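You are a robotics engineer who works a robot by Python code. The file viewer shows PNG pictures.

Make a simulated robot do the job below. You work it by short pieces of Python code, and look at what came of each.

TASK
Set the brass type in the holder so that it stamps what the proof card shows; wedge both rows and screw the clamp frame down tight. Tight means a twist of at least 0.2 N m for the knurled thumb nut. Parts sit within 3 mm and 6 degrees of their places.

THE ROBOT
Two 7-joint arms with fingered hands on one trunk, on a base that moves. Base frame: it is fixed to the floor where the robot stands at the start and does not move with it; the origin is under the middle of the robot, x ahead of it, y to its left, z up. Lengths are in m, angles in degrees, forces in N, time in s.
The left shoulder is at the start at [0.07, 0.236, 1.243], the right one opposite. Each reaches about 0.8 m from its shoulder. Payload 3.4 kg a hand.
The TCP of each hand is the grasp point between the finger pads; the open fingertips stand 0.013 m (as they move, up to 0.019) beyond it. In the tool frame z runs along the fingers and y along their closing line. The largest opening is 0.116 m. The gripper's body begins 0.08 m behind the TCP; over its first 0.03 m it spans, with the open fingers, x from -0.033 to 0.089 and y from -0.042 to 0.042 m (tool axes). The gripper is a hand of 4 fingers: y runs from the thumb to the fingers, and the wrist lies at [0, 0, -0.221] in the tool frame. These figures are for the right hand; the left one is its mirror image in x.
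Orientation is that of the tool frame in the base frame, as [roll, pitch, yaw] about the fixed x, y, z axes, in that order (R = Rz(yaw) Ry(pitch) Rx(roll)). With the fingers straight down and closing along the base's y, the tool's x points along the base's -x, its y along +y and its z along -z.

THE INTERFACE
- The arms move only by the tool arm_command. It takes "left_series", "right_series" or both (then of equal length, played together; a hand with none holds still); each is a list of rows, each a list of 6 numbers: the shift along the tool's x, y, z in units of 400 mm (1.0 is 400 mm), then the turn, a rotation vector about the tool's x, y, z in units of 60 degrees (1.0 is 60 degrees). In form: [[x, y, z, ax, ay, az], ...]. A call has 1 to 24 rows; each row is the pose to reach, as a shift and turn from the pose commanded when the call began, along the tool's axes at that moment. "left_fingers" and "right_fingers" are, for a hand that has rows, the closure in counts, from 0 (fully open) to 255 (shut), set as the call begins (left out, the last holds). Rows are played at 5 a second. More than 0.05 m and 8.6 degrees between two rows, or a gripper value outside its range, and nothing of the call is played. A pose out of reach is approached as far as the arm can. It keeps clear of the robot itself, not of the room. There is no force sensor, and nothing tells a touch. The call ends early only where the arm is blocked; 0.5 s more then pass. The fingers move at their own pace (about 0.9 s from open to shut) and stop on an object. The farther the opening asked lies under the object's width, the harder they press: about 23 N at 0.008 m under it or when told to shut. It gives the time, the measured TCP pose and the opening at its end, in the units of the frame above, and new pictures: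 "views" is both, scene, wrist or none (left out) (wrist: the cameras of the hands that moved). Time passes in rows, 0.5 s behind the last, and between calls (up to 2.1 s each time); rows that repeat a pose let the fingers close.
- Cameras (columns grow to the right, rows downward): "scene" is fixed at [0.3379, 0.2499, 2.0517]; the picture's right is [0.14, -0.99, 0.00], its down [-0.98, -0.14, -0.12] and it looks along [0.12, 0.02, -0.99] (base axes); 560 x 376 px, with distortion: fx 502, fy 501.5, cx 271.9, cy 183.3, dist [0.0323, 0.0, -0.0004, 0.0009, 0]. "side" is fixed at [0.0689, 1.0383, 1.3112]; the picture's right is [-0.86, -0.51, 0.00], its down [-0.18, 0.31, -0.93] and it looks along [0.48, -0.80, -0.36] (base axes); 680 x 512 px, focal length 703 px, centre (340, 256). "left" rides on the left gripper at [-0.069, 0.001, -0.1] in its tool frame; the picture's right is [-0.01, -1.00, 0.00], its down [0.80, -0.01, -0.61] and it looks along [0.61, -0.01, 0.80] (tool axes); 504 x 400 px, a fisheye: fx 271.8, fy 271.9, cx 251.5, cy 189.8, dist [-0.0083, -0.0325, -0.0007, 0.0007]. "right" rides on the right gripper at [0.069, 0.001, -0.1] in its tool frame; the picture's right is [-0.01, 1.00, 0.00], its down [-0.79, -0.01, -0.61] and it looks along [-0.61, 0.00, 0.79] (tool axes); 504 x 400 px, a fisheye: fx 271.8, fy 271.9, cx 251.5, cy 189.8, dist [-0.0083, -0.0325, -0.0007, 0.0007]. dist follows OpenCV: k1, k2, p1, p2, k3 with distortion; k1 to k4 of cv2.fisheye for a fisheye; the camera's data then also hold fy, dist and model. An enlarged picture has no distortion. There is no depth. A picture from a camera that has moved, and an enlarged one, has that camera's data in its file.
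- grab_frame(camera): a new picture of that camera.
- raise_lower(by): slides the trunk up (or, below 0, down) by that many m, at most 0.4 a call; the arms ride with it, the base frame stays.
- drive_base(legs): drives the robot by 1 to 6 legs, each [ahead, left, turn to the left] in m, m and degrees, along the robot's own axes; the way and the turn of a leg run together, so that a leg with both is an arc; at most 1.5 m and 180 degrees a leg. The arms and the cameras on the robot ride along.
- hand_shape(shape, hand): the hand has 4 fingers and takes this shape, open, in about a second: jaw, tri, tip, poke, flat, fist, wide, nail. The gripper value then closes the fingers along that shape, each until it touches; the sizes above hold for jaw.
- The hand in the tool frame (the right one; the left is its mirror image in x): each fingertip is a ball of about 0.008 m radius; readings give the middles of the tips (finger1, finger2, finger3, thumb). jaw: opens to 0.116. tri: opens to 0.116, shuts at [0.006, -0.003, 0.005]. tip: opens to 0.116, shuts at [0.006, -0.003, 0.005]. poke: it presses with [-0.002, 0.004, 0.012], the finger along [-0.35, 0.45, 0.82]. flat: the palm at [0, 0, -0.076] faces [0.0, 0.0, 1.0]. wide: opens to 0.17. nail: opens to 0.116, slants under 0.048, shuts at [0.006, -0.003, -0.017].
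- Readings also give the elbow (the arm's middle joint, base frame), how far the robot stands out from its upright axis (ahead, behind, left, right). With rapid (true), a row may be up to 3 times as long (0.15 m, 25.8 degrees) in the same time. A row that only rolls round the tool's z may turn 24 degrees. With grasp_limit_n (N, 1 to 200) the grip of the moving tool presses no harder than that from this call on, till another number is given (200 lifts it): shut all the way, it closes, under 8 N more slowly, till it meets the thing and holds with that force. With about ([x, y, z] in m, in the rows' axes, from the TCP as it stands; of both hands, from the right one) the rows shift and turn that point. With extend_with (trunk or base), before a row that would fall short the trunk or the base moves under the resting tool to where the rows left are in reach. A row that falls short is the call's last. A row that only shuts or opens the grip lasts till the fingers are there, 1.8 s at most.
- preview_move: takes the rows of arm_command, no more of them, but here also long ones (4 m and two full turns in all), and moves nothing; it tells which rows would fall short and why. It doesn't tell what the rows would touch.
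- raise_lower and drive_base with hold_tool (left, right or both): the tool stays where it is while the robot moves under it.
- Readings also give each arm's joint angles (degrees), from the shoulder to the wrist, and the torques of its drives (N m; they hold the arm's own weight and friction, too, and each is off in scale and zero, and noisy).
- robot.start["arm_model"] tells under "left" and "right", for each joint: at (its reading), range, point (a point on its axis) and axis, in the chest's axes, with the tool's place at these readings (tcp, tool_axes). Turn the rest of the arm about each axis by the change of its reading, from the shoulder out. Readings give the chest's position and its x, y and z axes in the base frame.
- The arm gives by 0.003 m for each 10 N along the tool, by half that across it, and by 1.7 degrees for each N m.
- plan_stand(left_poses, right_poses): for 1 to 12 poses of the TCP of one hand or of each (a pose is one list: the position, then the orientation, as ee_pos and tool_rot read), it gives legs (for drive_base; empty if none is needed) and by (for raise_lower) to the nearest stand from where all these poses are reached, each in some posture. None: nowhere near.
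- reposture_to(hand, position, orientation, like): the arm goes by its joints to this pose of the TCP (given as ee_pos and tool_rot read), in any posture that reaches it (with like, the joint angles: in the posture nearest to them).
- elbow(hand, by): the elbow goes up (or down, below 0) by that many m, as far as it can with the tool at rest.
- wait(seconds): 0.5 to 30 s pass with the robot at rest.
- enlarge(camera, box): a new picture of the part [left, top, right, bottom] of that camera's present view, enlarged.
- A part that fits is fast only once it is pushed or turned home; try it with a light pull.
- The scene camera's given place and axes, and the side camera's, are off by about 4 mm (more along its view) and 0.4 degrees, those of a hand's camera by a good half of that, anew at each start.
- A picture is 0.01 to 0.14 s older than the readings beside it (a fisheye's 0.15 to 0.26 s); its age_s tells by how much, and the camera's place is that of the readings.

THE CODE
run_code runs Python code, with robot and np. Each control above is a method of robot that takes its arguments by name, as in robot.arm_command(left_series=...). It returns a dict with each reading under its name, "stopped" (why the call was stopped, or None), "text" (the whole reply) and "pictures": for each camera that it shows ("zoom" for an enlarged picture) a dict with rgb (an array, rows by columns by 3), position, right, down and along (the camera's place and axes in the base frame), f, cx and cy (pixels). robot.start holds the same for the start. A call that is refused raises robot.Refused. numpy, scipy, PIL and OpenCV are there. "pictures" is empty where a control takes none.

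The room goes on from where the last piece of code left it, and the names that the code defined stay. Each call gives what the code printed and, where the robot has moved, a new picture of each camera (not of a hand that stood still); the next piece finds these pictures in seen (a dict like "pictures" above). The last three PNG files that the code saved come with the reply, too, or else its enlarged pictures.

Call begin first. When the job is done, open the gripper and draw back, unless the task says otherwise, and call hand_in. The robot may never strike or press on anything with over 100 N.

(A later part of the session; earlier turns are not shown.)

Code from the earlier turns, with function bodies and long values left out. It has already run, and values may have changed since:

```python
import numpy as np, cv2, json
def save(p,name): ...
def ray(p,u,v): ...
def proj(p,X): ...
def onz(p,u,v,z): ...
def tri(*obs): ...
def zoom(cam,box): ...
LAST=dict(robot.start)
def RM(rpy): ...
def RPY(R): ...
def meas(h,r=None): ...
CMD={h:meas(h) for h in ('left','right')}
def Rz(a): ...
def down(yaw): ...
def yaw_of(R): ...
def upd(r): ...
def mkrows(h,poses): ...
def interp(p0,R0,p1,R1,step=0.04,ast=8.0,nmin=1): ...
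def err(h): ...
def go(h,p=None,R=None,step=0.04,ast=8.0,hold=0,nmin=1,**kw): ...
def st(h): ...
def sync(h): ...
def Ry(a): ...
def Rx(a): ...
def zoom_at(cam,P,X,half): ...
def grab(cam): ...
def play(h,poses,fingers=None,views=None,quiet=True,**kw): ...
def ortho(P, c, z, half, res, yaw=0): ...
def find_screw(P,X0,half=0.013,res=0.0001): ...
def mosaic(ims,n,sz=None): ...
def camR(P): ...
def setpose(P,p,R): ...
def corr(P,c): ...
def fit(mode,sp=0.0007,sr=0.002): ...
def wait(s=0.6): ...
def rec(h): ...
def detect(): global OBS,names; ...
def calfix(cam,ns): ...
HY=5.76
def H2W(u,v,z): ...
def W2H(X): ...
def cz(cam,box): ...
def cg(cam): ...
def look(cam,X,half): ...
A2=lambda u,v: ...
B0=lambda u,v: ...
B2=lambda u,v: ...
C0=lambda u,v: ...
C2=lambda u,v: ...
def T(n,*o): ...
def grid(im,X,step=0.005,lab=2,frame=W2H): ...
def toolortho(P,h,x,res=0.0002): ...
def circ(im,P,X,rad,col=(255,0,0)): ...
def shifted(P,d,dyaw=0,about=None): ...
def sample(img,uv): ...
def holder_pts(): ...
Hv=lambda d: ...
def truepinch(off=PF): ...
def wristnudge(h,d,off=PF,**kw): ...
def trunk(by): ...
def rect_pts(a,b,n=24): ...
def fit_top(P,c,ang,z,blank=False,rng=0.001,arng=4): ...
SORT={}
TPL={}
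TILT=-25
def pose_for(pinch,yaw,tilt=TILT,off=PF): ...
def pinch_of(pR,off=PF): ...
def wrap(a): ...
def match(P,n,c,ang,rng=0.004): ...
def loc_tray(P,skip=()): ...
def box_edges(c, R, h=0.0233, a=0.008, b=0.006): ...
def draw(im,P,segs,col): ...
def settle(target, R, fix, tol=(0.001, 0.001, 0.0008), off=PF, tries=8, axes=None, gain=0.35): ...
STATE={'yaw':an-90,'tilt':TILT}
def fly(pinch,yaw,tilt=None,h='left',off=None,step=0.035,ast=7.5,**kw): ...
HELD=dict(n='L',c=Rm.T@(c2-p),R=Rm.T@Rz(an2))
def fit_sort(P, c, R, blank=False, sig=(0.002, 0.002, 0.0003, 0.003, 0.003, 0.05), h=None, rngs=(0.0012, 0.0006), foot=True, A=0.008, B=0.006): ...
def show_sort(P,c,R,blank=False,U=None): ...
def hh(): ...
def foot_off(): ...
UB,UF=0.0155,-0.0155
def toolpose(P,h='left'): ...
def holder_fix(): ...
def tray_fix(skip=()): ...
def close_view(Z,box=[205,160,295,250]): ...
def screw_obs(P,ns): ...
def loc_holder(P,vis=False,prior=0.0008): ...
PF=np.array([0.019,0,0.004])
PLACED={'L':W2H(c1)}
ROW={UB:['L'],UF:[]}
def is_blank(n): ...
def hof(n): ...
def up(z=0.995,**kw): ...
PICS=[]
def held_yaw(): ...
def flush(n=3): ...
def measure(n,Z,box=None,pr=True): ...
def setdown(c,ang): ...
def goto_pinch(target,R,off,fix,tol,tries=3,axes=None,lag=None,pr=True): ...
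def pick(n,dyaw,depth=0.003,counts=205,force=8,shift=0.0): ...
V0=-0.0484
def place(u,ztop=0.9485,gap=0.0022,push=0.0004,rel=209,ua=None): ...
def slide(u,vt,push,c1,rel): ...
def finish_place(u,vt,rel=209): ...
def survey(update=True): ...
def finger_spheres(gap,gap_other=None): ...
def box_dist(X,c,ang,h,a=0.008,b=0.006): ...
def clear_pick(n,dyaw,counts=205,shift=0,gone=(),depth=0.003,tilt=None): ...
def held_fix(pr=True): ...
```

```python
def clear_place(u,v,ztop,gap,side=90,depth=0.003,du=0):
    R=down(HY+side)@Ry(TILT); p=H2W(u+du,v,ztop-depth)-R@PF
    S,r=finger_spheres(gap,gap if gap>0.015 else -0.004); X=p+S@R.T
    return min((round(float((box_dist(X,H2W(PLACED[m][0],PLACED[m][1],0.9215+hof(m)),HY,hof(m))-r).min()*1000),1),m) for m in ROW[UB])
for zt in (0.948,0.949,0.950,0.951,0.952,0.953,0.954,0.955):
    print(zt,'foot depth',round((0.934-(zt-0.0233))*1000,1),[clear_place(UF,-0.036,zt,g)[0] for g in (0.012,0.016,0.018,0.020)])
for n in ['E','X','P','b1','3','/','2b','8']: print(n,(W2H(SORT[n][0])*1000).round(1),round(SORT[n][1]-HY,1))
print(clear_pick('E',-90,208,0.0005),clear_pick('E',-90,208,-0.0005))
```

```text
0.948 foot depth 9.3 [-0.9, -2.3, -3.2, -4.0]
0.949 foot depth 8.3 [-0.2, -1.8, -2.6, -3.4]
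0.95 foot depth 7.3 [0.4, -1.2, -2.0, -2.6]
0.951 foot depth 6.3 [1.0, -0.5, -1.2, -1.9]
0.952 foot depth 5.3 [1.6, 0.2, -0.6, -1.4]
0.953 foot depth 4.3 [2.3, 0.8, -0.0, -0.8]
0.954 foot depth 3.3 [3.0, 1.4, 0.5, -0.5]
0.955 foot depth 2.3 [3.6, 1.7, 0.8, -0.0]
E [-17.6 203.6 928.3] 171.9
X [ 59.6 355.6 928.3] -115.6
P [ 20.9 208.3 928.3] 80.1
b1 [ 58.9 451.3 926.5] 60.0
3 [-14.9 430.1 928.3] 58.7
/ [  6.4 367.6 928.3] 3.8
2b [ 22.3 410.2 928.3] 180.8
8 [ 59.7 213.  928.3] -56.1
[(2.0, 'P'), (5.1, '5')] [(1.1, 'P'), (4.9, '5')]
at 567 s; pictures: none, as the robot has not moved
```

```python
SORT['8'][1]+=180; TPL['8']=TPL['8'][::-1,::-1].copy()
def finish_place(u,vt,rel=209):
    n=HELD['n']; bl=is_blank(n); h=hof(n)
    go('left',CMD['left'][0]+(Rz(HY)@[-0.0004,0,0] if u<0 else 0),fingers=rel,hold=2); wait(0.5)
    go('left',CMD['left'][0]+[0,0,0.025],step=0.008); p,Rm,Z,info=holder_fix()
    PLACED[n]=np.array([u,vt,0.9215+h]); ROW[u].append(n)
    PICS.append(zoom('left',[180,130,320,270])['rgb'])
    for m in ROW[u][-2:]:
        q,sc,inf=measure(m,Z)
        if sc>0.8 and inf['n']>25: PLACED[m]=q
        elif m==n and not bl: raise RuntimeError('check the sort')
    up()
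try:
    pick('E',-90,counts=208,shift=0.0005); place(UF,ztop=0.952,rel=215,push=0.0)
finally: flush()
save(look('side',H2W(0,0,0.94),50),'z1.png')
```

```text
pick E yaw 87.7
   seen [-0.01 -0.69 -0.03] dang 0.5 ncc 0.96 68 2 lag [0.41 0.67 1.39]
   err [-0.2  0.3 -0. ] tries 2 {'n': 3, 'res': 0.2850211776263545}
   gripped n 52 [-0.04  0.19 -0.05] [ 0.7  0.  -0.1] ncc 0.92 tips mid -0.2 c [17.2 -0.4  0.9]
   lifted n 51 [-0.03  0.16 -0.66] [0.2 0.  0. ]
place E yaw -90.2 v -48.4 in at -46.2
   err [ 0.  -0.3 -0. ] tries 2 {'n': 77.0, 'nend': 200.0}
   err [0.7 0.1 0.5] tries 6 {'n': 68.0, 'nend': 200.0}
   foot [-14.9 -45.6 931.6] top [-14.8 -46.  954.9] rpy [ 0.8  0.3 -0. ] inhand n 38 [-0.04  0.08 -0.3 ] lag [-0.21  1.53  1.07]
   foot [-15.2 -45.8 928.4] top [-15.  -46.2 951.7] rpy [ 0.8  0.3 -0.1] inhand n 37 [-0.07  0.1  -0.46] lag [-0.42  1.33  1.2 ]
   foot [-15.2 -48.1 927.3] top [-15.1 -48.4 950.6] rpy [0.9 0.3 0. ] inhand n 37 [-0.07  0.05 -0.25] lag [-0.48  1.33 -0.12]
    E [-12.   -52.88 944.8 ] yaw 0.2 n 11 ncc 0.22
Traceback (most recent call last):
  File "code40", line 15, in <module>
    pick('E',-90,counts=208,shift=0.0005); place(UF,ztop=0.952,rel=215,push=0.0)
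                                           ~~~~~^^^^^^^^^^^^^^^^^^^^^^^^^^^^^^^^
  File "code32", line 59, in place
    slide(u,vt,push,c1,rel)
    ~~~~~^^^^^^^^^^^^^^^^^^
  File "code32", line 65, in slide
    finish_place(u,W2H(c1)[1],rel)
    ~~~~~~~~~~~~^^^^^^^^^^^^^^^^^^
  File "code40", line 12, in finish_place
    elif m==n and not bl: raise RuntimeError('check the sort')
                          ^^^^^^^^^^^^^^^^^^^^^^^^^^^^^^^^^^^^
RuntimeError: check the sort
at 605 s; pictures: scene, left, side, z0.png
```

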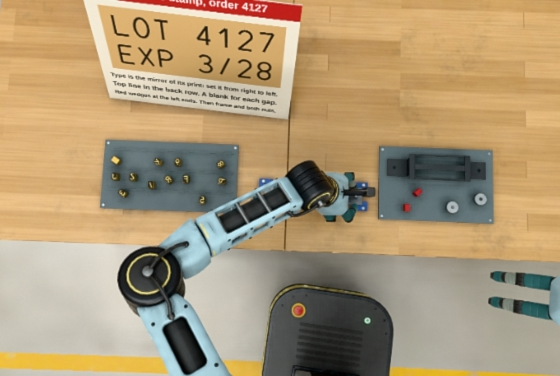

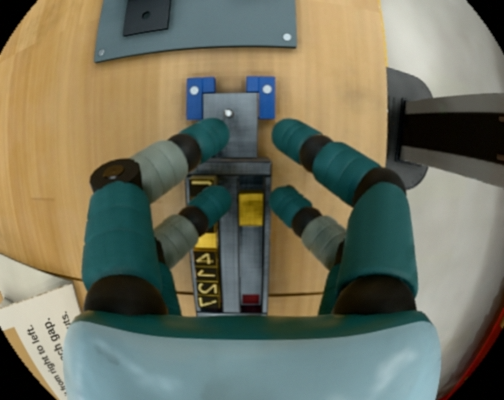

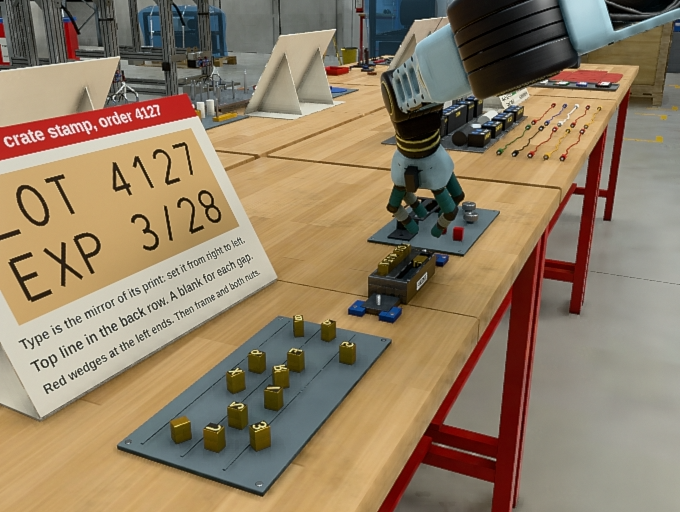

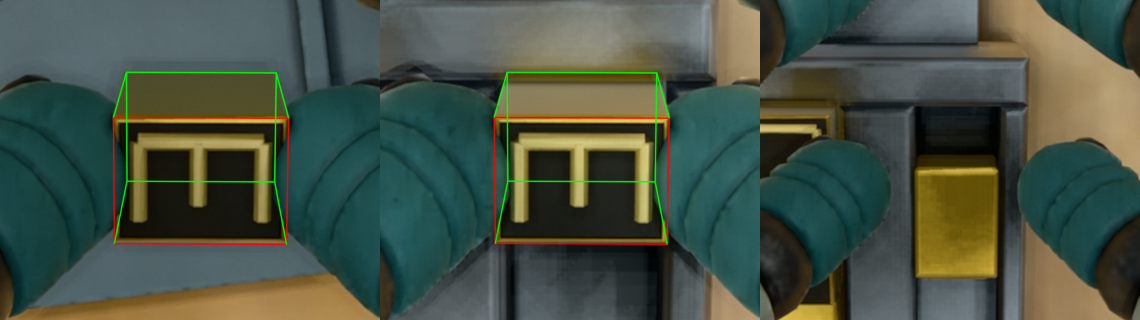

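```python
ROW[UF].clear(); PLACED.pop('E')
PN=np.array([-0.019,0,0.0045])
up(1.0)
fly(H2W(-0.035,-0.025,1.0),HY,0,fingers=189)
go('left',*pose_for(H2W(UF,-0.025,0.962),HY,0,PN)); 
p,Rm,Z,info=holder_fix(); print(info,W2H(p+Rm@PN)*1000,LAST['left_fingertips']); st('left')
b=close_view(Z,[150,50,350,210])
o,X=ortho(b,H2W(0,0,0),0.9337,(0.034,0.07),0.0001,HY); save(grid(o,X,0.002,2),'z0.png')
save(look('side',H2W(0,0,0.94),50),'z1.png')
```

```text
{'n': 135.0, 'nend': 241.0} [-17.2989 -24.7308 964.3742] [[-0.019, 0.0237, 0.0055], [0.0187, 0.0226, 0.0045], [0.0189, -0.0226, 0.0055], [-0.0191, -0.0233, 0.0052]]
left t 610.2 pos [0.4413 0.1397 0.9686] yaw 5.5 err [-0.8 -1.8  2.1] [-0.  -0.  -0.3] gap 0.0291 J [66.1, 40.2, -90.2, 100.6, -111.2, 78.1, -21.8]
at 610 s; pictures: scene, left, side, z0.png, z1.png
```

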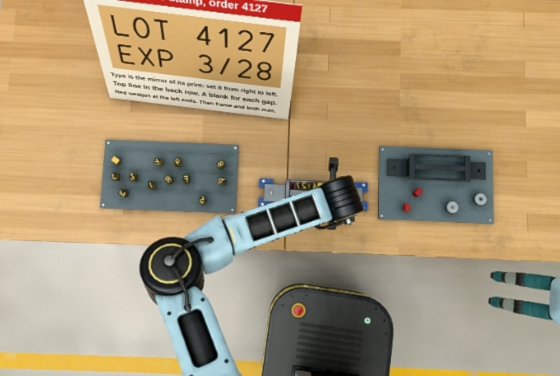

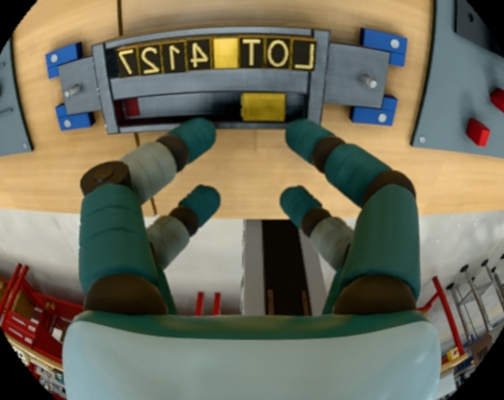

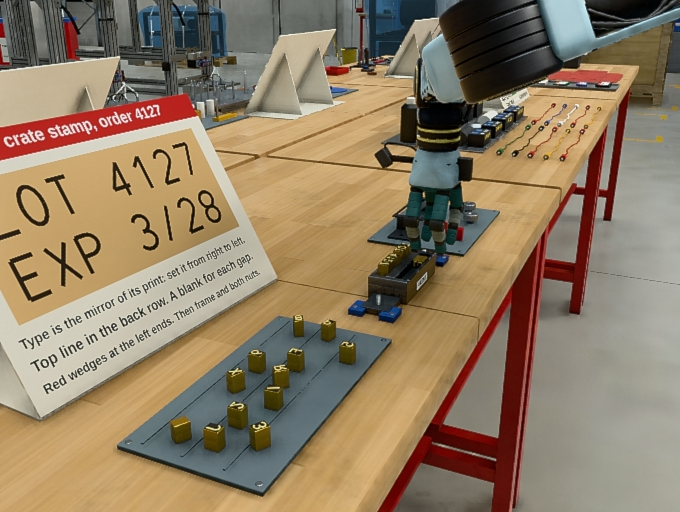

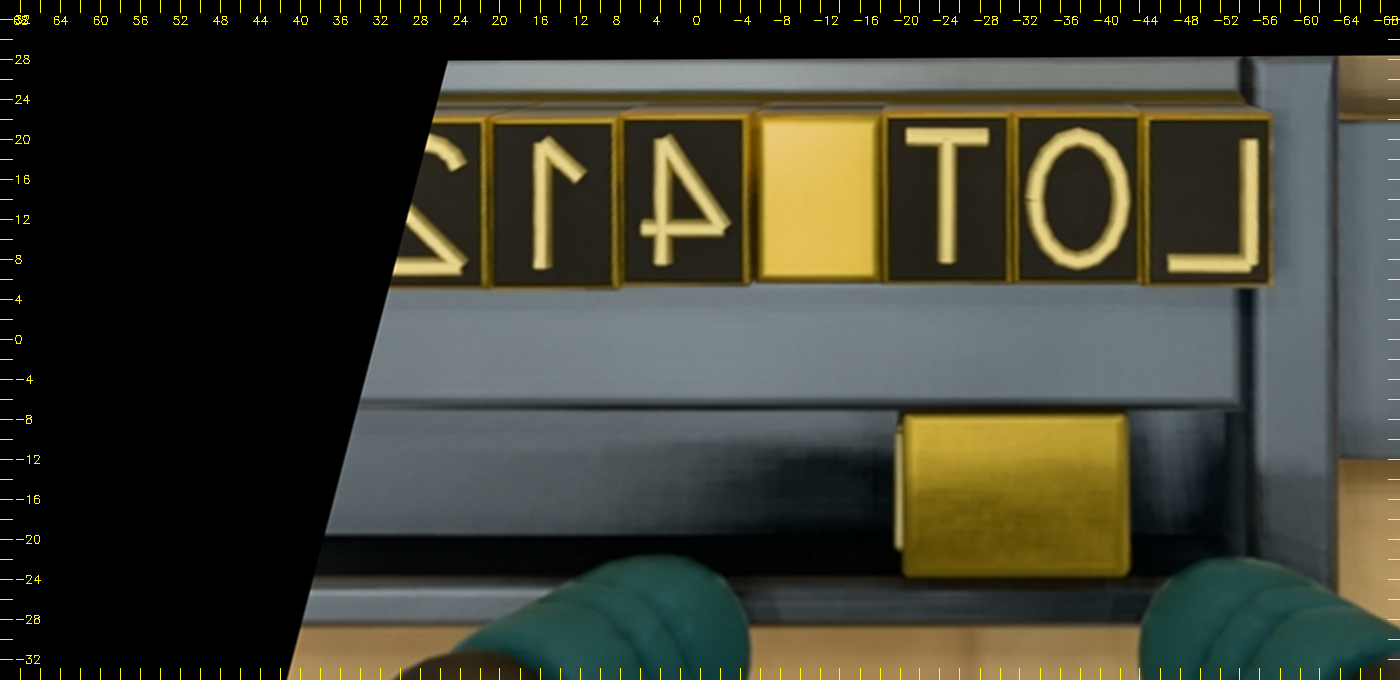

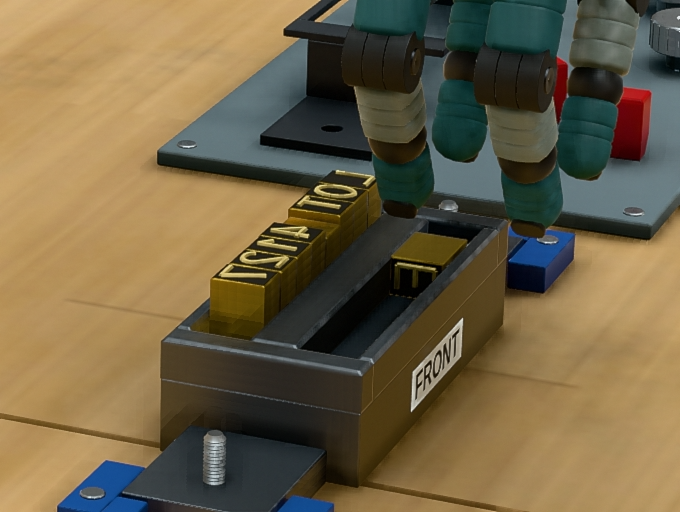

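```python
def hof(n): return 0.0205 if is_blank(n) else 0.0223
def hh(): return hof(HELD['n'])
PRb=np.array([-0.019,-0.023,0.005]); R=down(HY)
p,Rm,Z,ea=goto_pinch(H2W(UF,-0.0485,0.946),R,PRb,holder_fix,(0.0004,0.0007,0.001),axes=Rz(HY),lag=p-CMD['left'][0],tries=4)
lag=p-CMD['left'][0]
path=[(-0.0485,0.943),(-0.048,0.941),(-0.046,0.939),(-0.044,0.9375),(-0.041,0.936),(-0.037,0.9355),(-0.032,0.9355),(-0.027,0.9355),(-0.022,0.9355)]
play('left',[(H2W(UF,v,z)-R@PRb-lag,R) for v,z in path])
p,Rm,Z,info=holder_fix(); print(W2H(p+Rm@PRb)*1000,Hv(p-CMD['left'][0]-lag),LAST['left_fingertips'])
b=close_view(Z,[170,50,330,210]); o,X=ortho(b,H2W(0,0,0),0.9342,(0.034,0.06),0.00012,HY); save(grid(o,X,0.002,2),'z0.png')
save(look('side',H2W(0,0,0.94),50),'z1.png')
```

```text
err [-0.4  0.2  0.8] tries 4 {'n': 98.0, 'nend': 122.0}
[-15.5471 -20.9912 933.5321] [ 0.01  1.06 -2.02] [[-0.019, 0.0237, 0.0055], [0.0187, 0.0226, 0.0045], [0.0189, -0.0226, 0.0055], [-0.0182, -0.0231, 0.0044]]
at 618 s; pictures: scene, left, side, z0.png, z1.png
```

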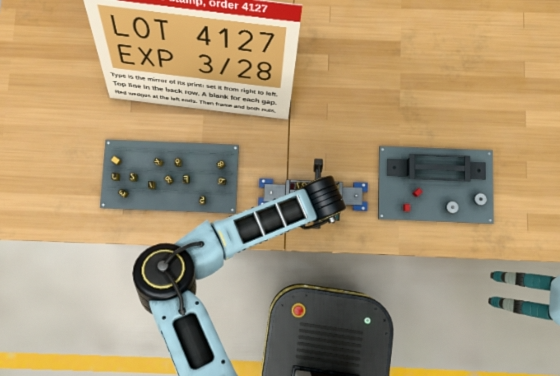

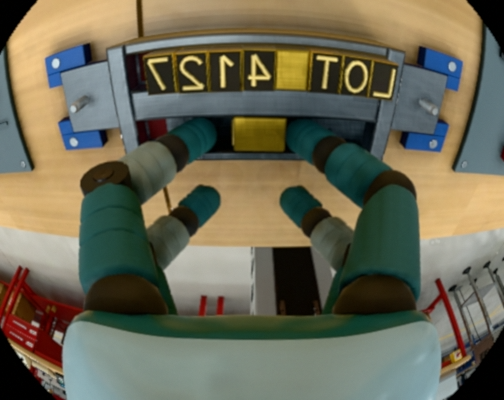

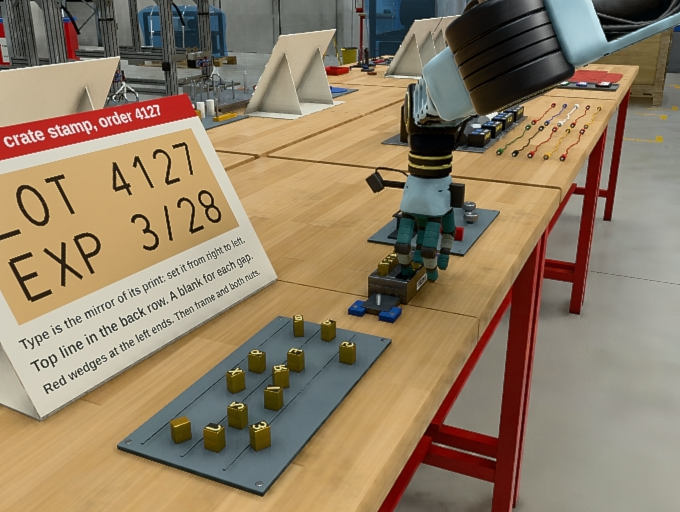

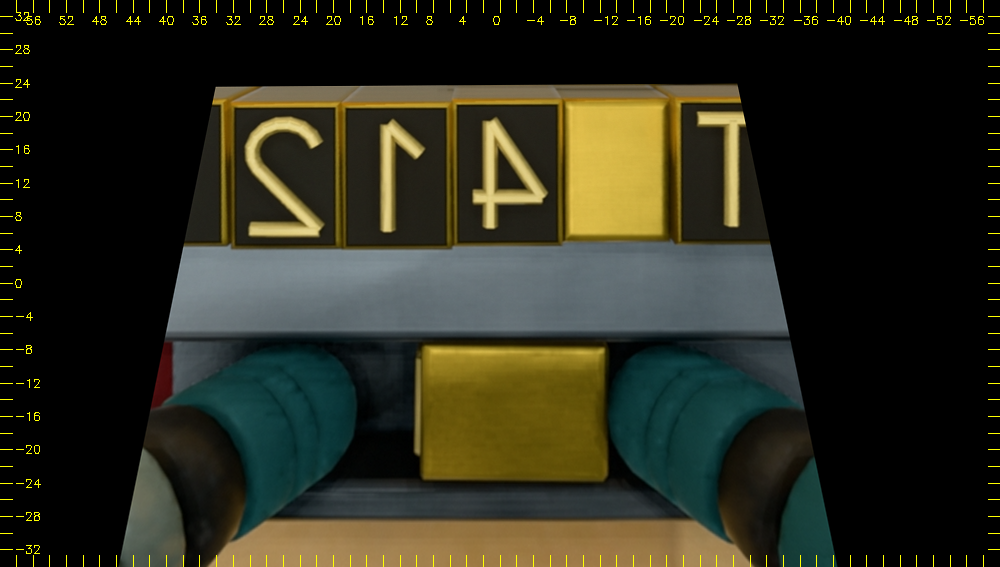

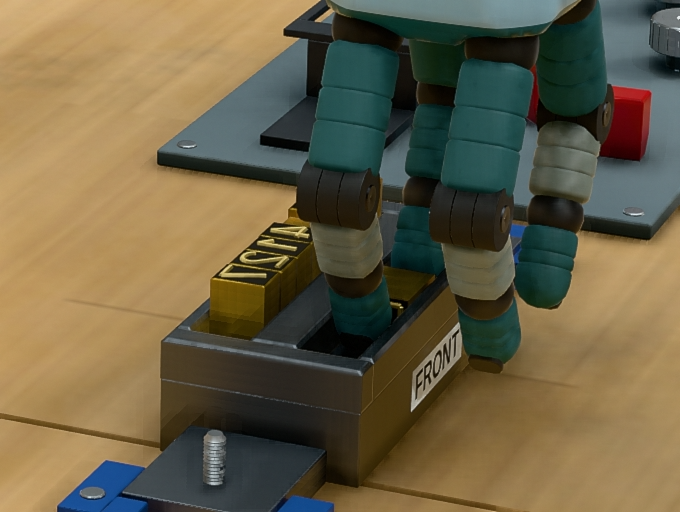

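```python
p,Rm,Z,ea=goto_pinch(H2W(UF,-0.0016,0.9320),R,PN,holder_fix,(0.0005,0.001,0.0006),axes=Rz(HY),lag=p-CMD['left'][0],tries=3)
go('left',fingers=255,grasp_limit_n=8); wait(); print(LAST['left_fingertips'])
i1=zoom('left',[200,90,300,190])['rgb']
go('left',CMD['left'][0]+[0,0,0.006],step=0.002); wait(); i2=zoom('left',[200,90,300,190])['rgb']
go('left',CMD['left'][0]+[0,0,0.024],step=0.004); wait(); i3=zoom('left',[200,90,300,190])['rgb']; print(LAST['left_fingertips'])
save(np.hstack([i1,i2,i3]),'z0.png'); save(look('side',H2W(0,0,0.95),50),'z1.png')
```

```text
err [-0.4  0.2  0.3] tries 3 {'n': 114.0, 'nend': 41.0}
[[-0.0188, 0.018, 0.0041], [0.0197, 0.0061, 0.0036], [0.0186, -0.0067, 0.0038], [-0.0194, -0.0172, 0.0044]]
[[-0.0187, 0.0177, 0.0046], [0.0197, 0.0061, 0.0036], [0.0185, -0.005, 0.0037], [-0.0193, -0.0165, 0.0038]]
at 627 s; pictures: scene, left, side, z0.png, z1.png
```

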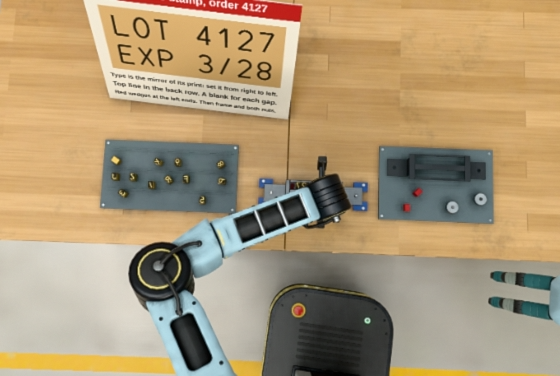

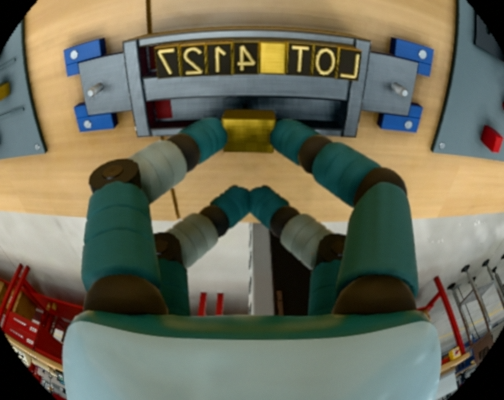

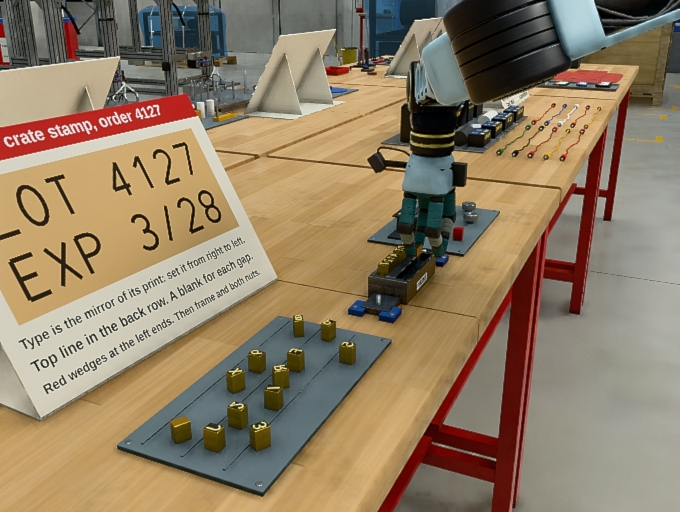

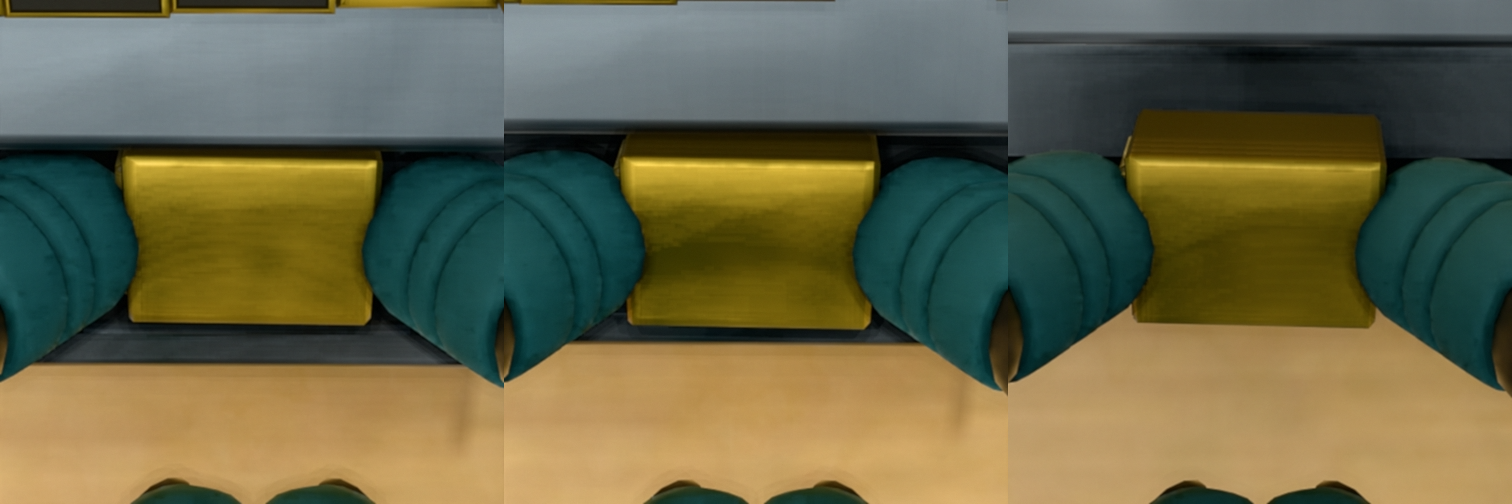

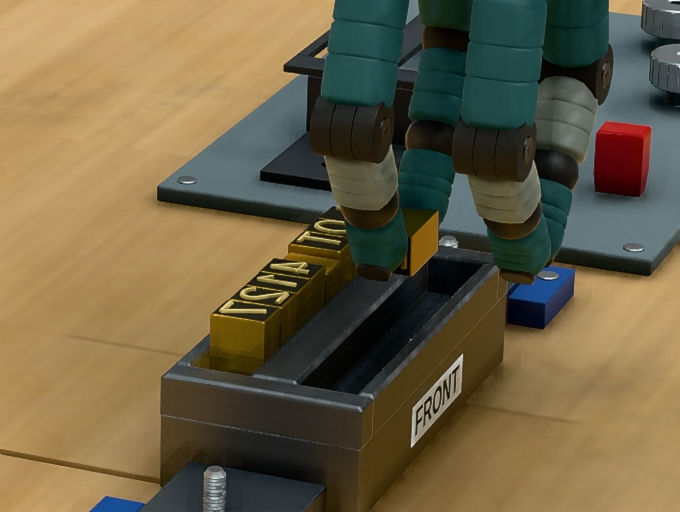

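```python
STATE.update(yaw=HY,tilt=0)
go('left',CMD['left'][0]+[0,0,0.02],step=0.01)
fly(H2W(-0.034,0.335,0.985),HY+90,0,off=PN,step=0.025,ast=6)
fly(H2W(-0.034,0.335,0.935),HY+90,0,off=PN,step=0.015)
R=down(HY+90)
p,Rm,Z,ea=goto_pinch(H2W(-0.034,0.335,0.922),R,PN,tray_fix,(0.002,0.002,0.002),axes=Rz(HY))
p,Rm,Z,ea=goto_pinch(H2W(-0.034,0.335,0.9168),R,PN,tray_fix,(0.002,0.002,0.0007),axes=Rz(HY),lag=p-CMD['left'][0],tries=2)
i1=zoom('left',[200,90,300,190])['rgb']
go('left',fingers=192); wait(); go('left',CMD['left'][0]+[0,0,0.03],step=0.008)
p,Rm,Z,info=tray_fix(); b=close_view(Z,[180,50,320,190])
o,X=ortho(b,H2W(-0.034,0.335,0),0.918,0.025,0.0001,HY); save(np.hstack([i1[:500,:500],grid(o,X,0.002,2)]),'z0.png')
save(look('side',H2W(-0.034,0.335,0.92),50),'z1.png')
```

```text
err [ 0.7 -0.5 -0.4] tries 1 {'n': 2, 'res': 0.026229186317006103}
   err [ 0.1 -0.1  0.2] tries 1 {'n': 2, 'res': 0.036322920199394204}
at 639 s; pictures: scene, left, side, z0.png, z1.png
```

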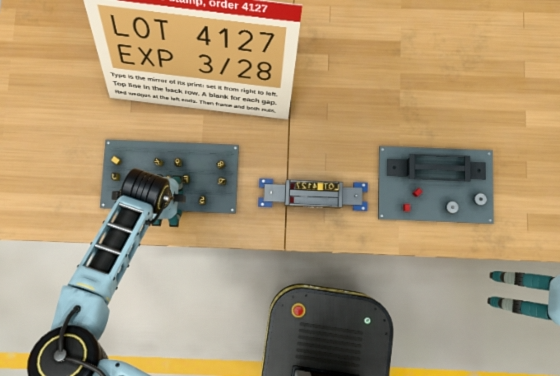

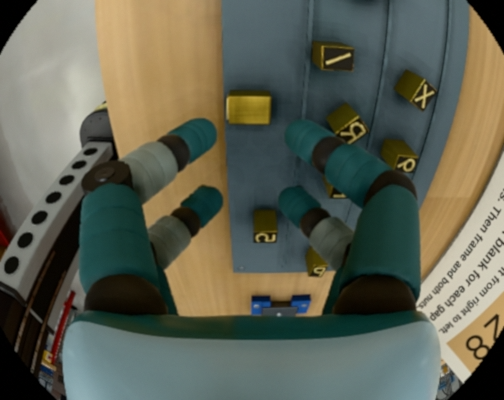

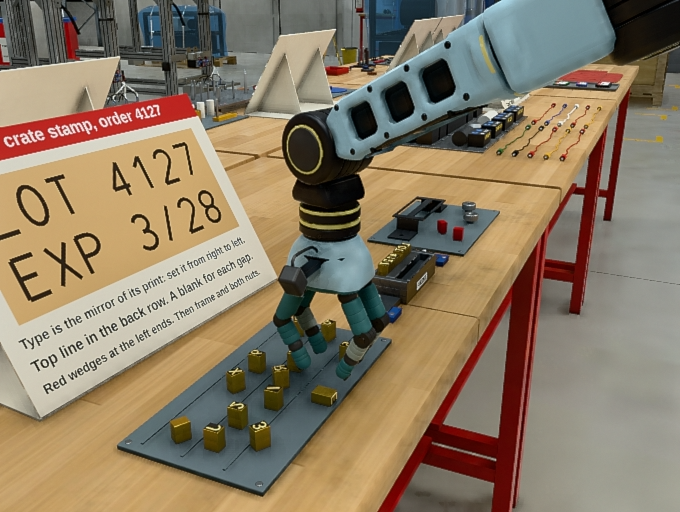

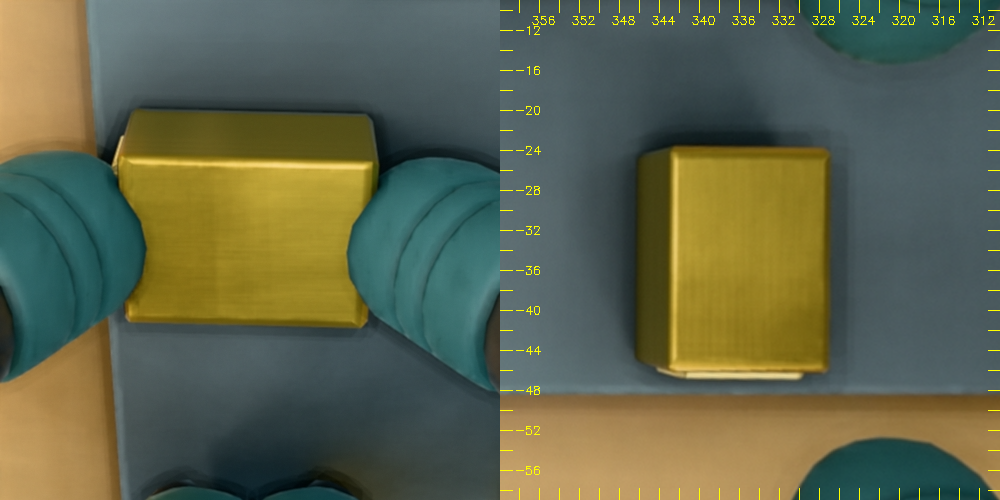

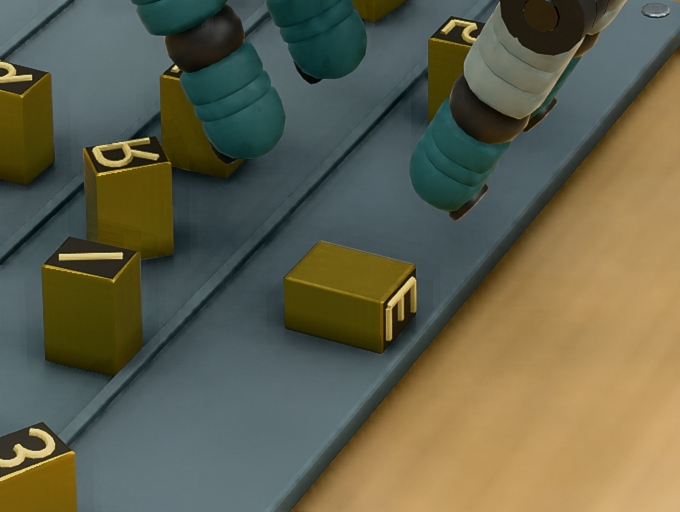

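```python
up(0.99)
fly(H2W(-0.0416,0.335,0.99),HY,-25,fingers=203)
def preview(h,poses):
    r=robot.preview_move(**{h+'_series':mkrows(h,poses)}); print(r['text'][:600]); return r
ps=[pose_for(H2W(-0.0416,0.335,0.99),HY,t) for t in np.linspace(-32,-76,7)]+[pose_for(H2W(-0.0416,0.335,z),HY,-76) for z in (0.96,0.93,0.9148)]
r=preview('left',ps)
```

```text
left hand would fall short: row 5, 6, 7, 8, 9, 10 (row 5: joint 3, 5 at its end (1 is at the shoulder); short by 0.002 m and 4.0 degrees; another posture of the arm reaches the last pose; with extend_with the robot looks for a place from which the rows are in reach)
left fingertips at the last pose, as now bent (base frame): [[0.407, 0.519, 0.953], [0.398, 0.517, 0.916], [0.402, 0.478, 0.916], [0.411, 0.479, 0.953]]
at 643 s; pictures: scene, left, side
```

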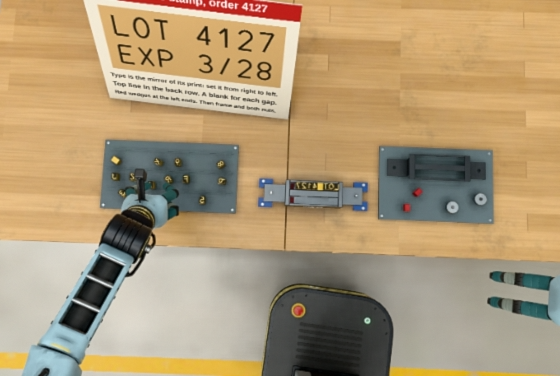

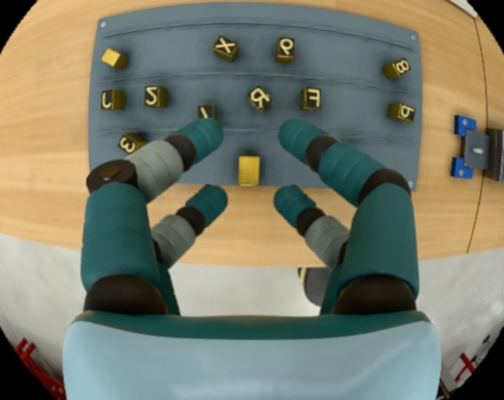

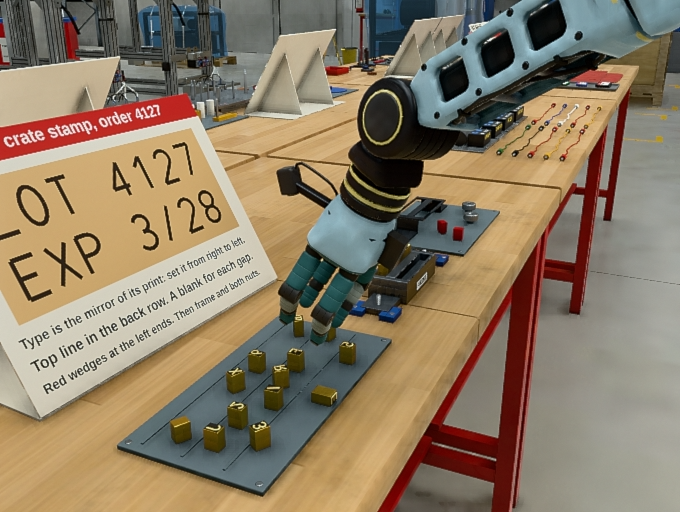

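```python
fly(H2W(-0.0416,0.335,1.01),HY,-25)
def trunk_hold(by,h='left'):
    r=upd(robot.raise_lower(by=float(by),hold_tool=h))
    o='right' if h=='left' else 'left'
    CMD[o]=(CMD[o][0]+[0,0,by],CMD[o][1]); print(r['stopped'],err(h),LAST['chest position'],LAST[h+'_joint angles'],LAST[h+'_elbow'])
ps=[pose_for(H2W(-0.0416,0.335,1.0),HY,t) for t in np.linspace(-32,-76,7)]+[pose_for(H2W(-0.0416,0.335,z),HY,-76) for z in (0.96,0.93,0.9148)]
ps+=[pose_for(H2W(-0.0416,0.335,0.95),HY,t) for t in np.linspace(-76,10,12)]+[pose_for(H2W(-0.0416,0.30,0.925),HY,10)]
st('left')
for k in range(2):
    trunk_hold(-0.09); r=preview('left',ps)
    if 'short' not in r['text']: break
```

```text
left t 643.7 pos [0.4147 0.4991 1.0244] yaw 5.8 err [ 0.4 -1.4  2.7] [0.1 0.  0.1] gap 0.0226 J [57.1, 101.0, -85.1, 110.3, -105.2, 38.6, -66.4]
None (array([ 0.6602, -2.4921,  3.045 ]), array([0.0902, 0.0091, 0.0823])) [0.0025, 0.0015, 1.2666] [66.1, 107.2, -78.3, 115.5, -96.4, 52.9, -72.0] [0.0215, 0.5059, 1.2942]
every row is in reach
left fingertips at the last pose, as now bent (base frame): [[0.438, 0.487, 0.92], [0.401, 0.482, 0.927], [0.404, 0.443, 0.927], [0.442, 0.447, 0.92]]
at 646 s; pictures: scene, right, left, side
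```

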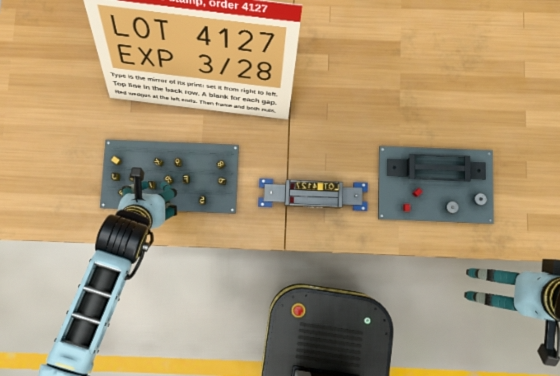

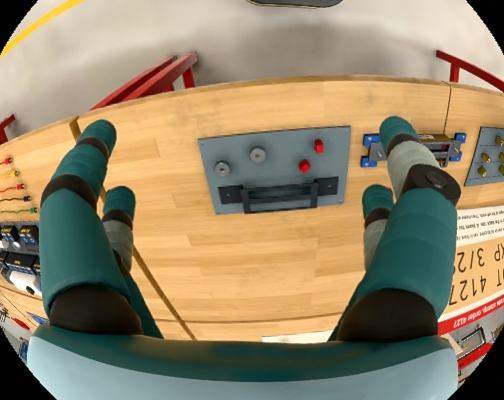

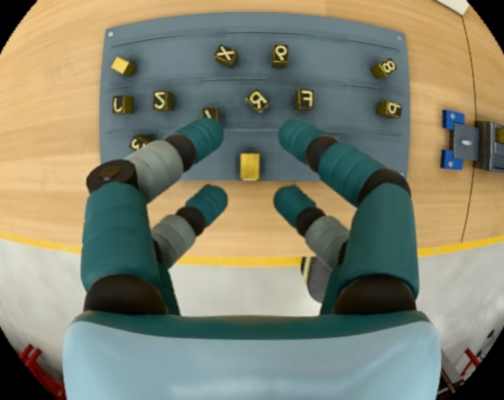

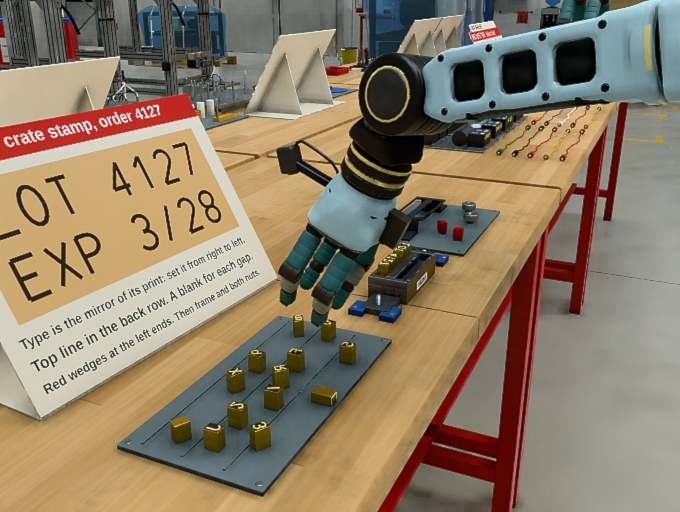

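```python
fly(H2W(-0.0416,0.335,1.0),HY,-76,ast=6); st('left')
fly(H2W(-0.0416,0.335,0.945),HY,-76,step=0.02); wait(); st('left'); print(LAST['left_elbow'])
save(look('side',H2W(-0.09,0.335,0.95),110),'z1.png')
```

```text
left t 648.0 pos [0.4    0.4975 1.0216] yaw 5.5 err [ 0.4 -1.5  2.2] [-0.  -0.  -0.3] gap 0.0226 J [114.0, 140.7, -137.0, 123.5, -161.9, 0.3, -51.4]
left t 649.8 pos [0.3981 0.498  0.9685] yaw 5.7 err [-1.5 -1.   4.1] [-0.1  0.3 -0.1] gap 0.0226 J [121.7, 142.7, -146.6, 115.5, -164.3, -4.2, -55.9]
[-0.0923, 0.4142, 1.1316]
at 650 s; pictures: scene, left, side, z1.png
```

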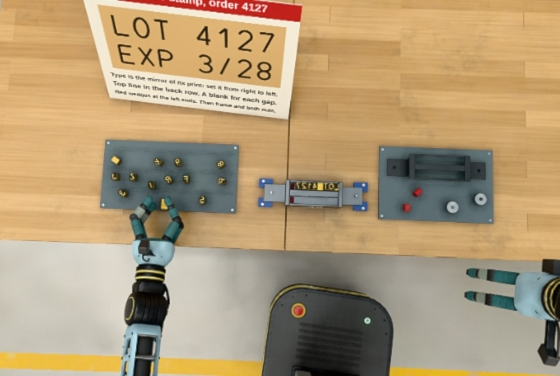

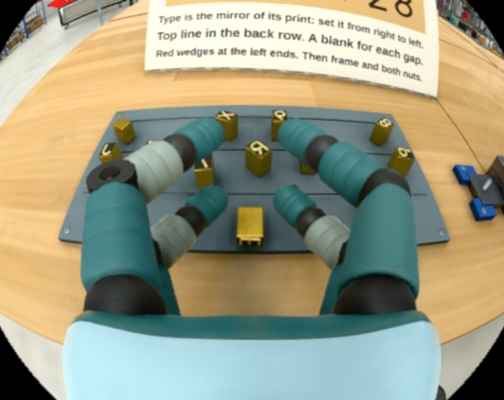

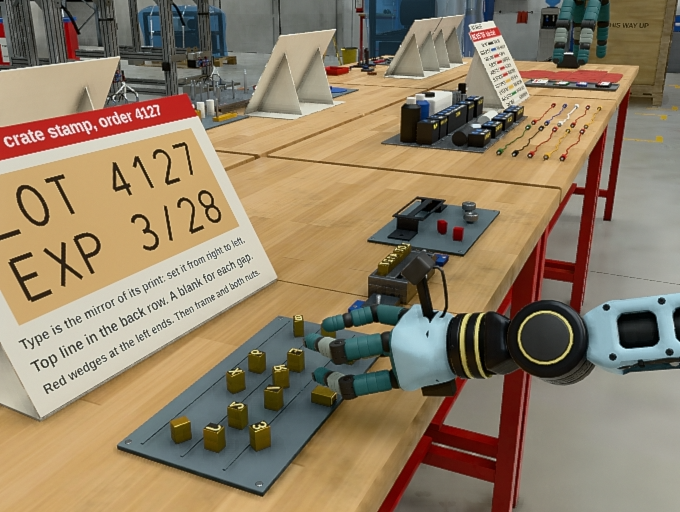

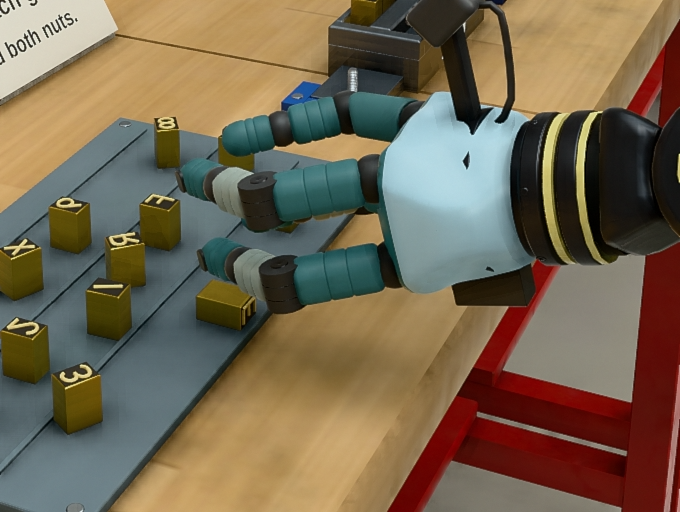

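```python
fly(H2W(-0.0416,0.335,0.928),HY,-75,step=0.01); R=CMD['left'][1]
p,Rm,Z,info=tray_fix(); print(info,W2H(p+Rm@PF)*1000); st('left')
p,Rm,Z,ea=goto_pinch(H2W(-0.0412,0.335,0.9152),R,PF,tray_fix,(0.001,0.001,0.0006),axes=Rz(HY),lag=p-CMD['left'][0],tries=3); st('left')
i1=zoom('left',[195,150,305,260])['rgb']
save(np.hstack([i1,look('side',H2W(-0.04,0.335,0.92),45)['rgb'][:504]]),'z1.png')
```

```text
NOTE: left hand out of reach, approached as far as the arm can row 1 (row 1: joint 3, 5 at its end (1 is at the shoulder); short by 0.01 m and 0.0 degrees)
STOPPED/SHORT None (array([-1.8374, -1.0393, 21.1121]), array([ 0.0202, -0.7015, -0.1535]))
Traceback (most recent call last):
  File "code48", line 2, in <module>
    fly(H2W(-0.0416,0.335,0.928),HY,-75,step=0.01); R=CMD['left'][1]
    ~~~^^^^^^^^^^^^^^^^^^^^^^^^^^^^^^^^^^^^^^^^^^^
  File "code24", line 10, in fly
    if r['bad']: raise RuntimeError('move fell short')
                 ^^^^^^^^^^^^^^^^^^^^^^^^^^^^^^^^^^^^^
RuntimeError: move fell short
at 650 s; pictures: scene, side
```

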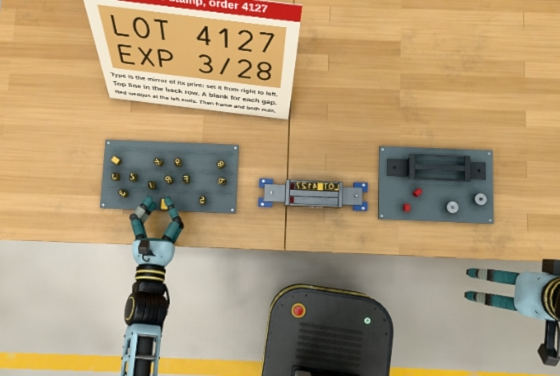

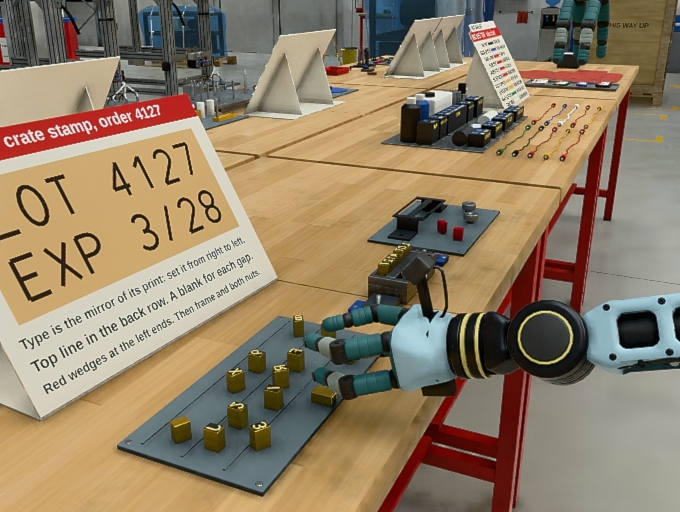

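```python
sync('left')
fly(H2W(-0.0416,0.335,1.01),HY,-74,step=0.02); st('left')
r=trunk(-0.075); st('left'); print(r['stopped'])
R=CMD['left'][1]
p,Rm,Z,info=tray_fix(); print(info,W2H(p+Rm@PF)*1000,RPY(R.T@Rm))
p,Rm,Z,ea=goto_pinch(H2W(-0.0412,0.335,0.922),R,PF,tray_fix,(0.001,0.001,0.001),axes=Rz(HY),lag=p-CMD['left'][0],tries=2); st('left')
p,Rm,Z,ea=goto_pinch(H2W(-0.0412,0.335,0.9152),R,PF,tray_fix,(0.001,0.001,0.0006),axes=Rz(HY),lag=p-CMD['left'][0],tries=3); st('left')
i1=zoom('left',[195,150,305,260])['rgb']
save(np.hstack([i1,look('side',H2W(-0.04,0.335,0.92),45)['rgb'][:504]]),'z1.png')
```

```text
left t 652.0 pos [0.4013 0.4983 1.0277] yaw 5.6 err [ 1.  -0.8 -1.7] [ 0.3 -0.1 -0.2] gap 0.0226 J [112.1, 139.2, -134.3, 124.8, -147.6, 3.2, -63.4]
left t 653.4 pos [0.4001 0.4983 0.9517] yaw 5.6 err [-0.2 -0.8 -2.7] [ 0.3 -0.1 -0.2] gap 0.0226 J [112.4, 139.3, -134.5, 124.7, -145.4, 3.2, -65.8]
None
{'n': 5, 'res': 0.3550952085811243} [-40.4955 335.5866 932.6637] [ 0.0425 -0.0713  0.3213]
   err [ 0.6 -0.  -0.9] tries 2 {'n': 5, 'res': 0.08595505869479769}
left t 656.2 pos [0.4014 0.4972 0.9402] yaw 5.7 err [ 1.  -1.  -3.3] [ 0.2 -0.1 -0.1] gap 0.0226 J [114.2, 139.8, -137.0, 123.2, -146.3, 2.3, -66.7]
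   err [ 0.6 -0.4  0.2] tries 1 {'n': 6, 'res': 0.15731161011345307}
left t 657.4 pos [0.4006 0.4977 0.936 ] yaw 5.7 err [ 0.8 -0.6 -1.6] [ 0.2 -0.1 -0.1] gap 0.0226 J [115.1, 140.0, -138.3, 122.5, -146.7, 1.9, -67.2]
at 657 s; pictures: scene, right, left, side, z1.png
```

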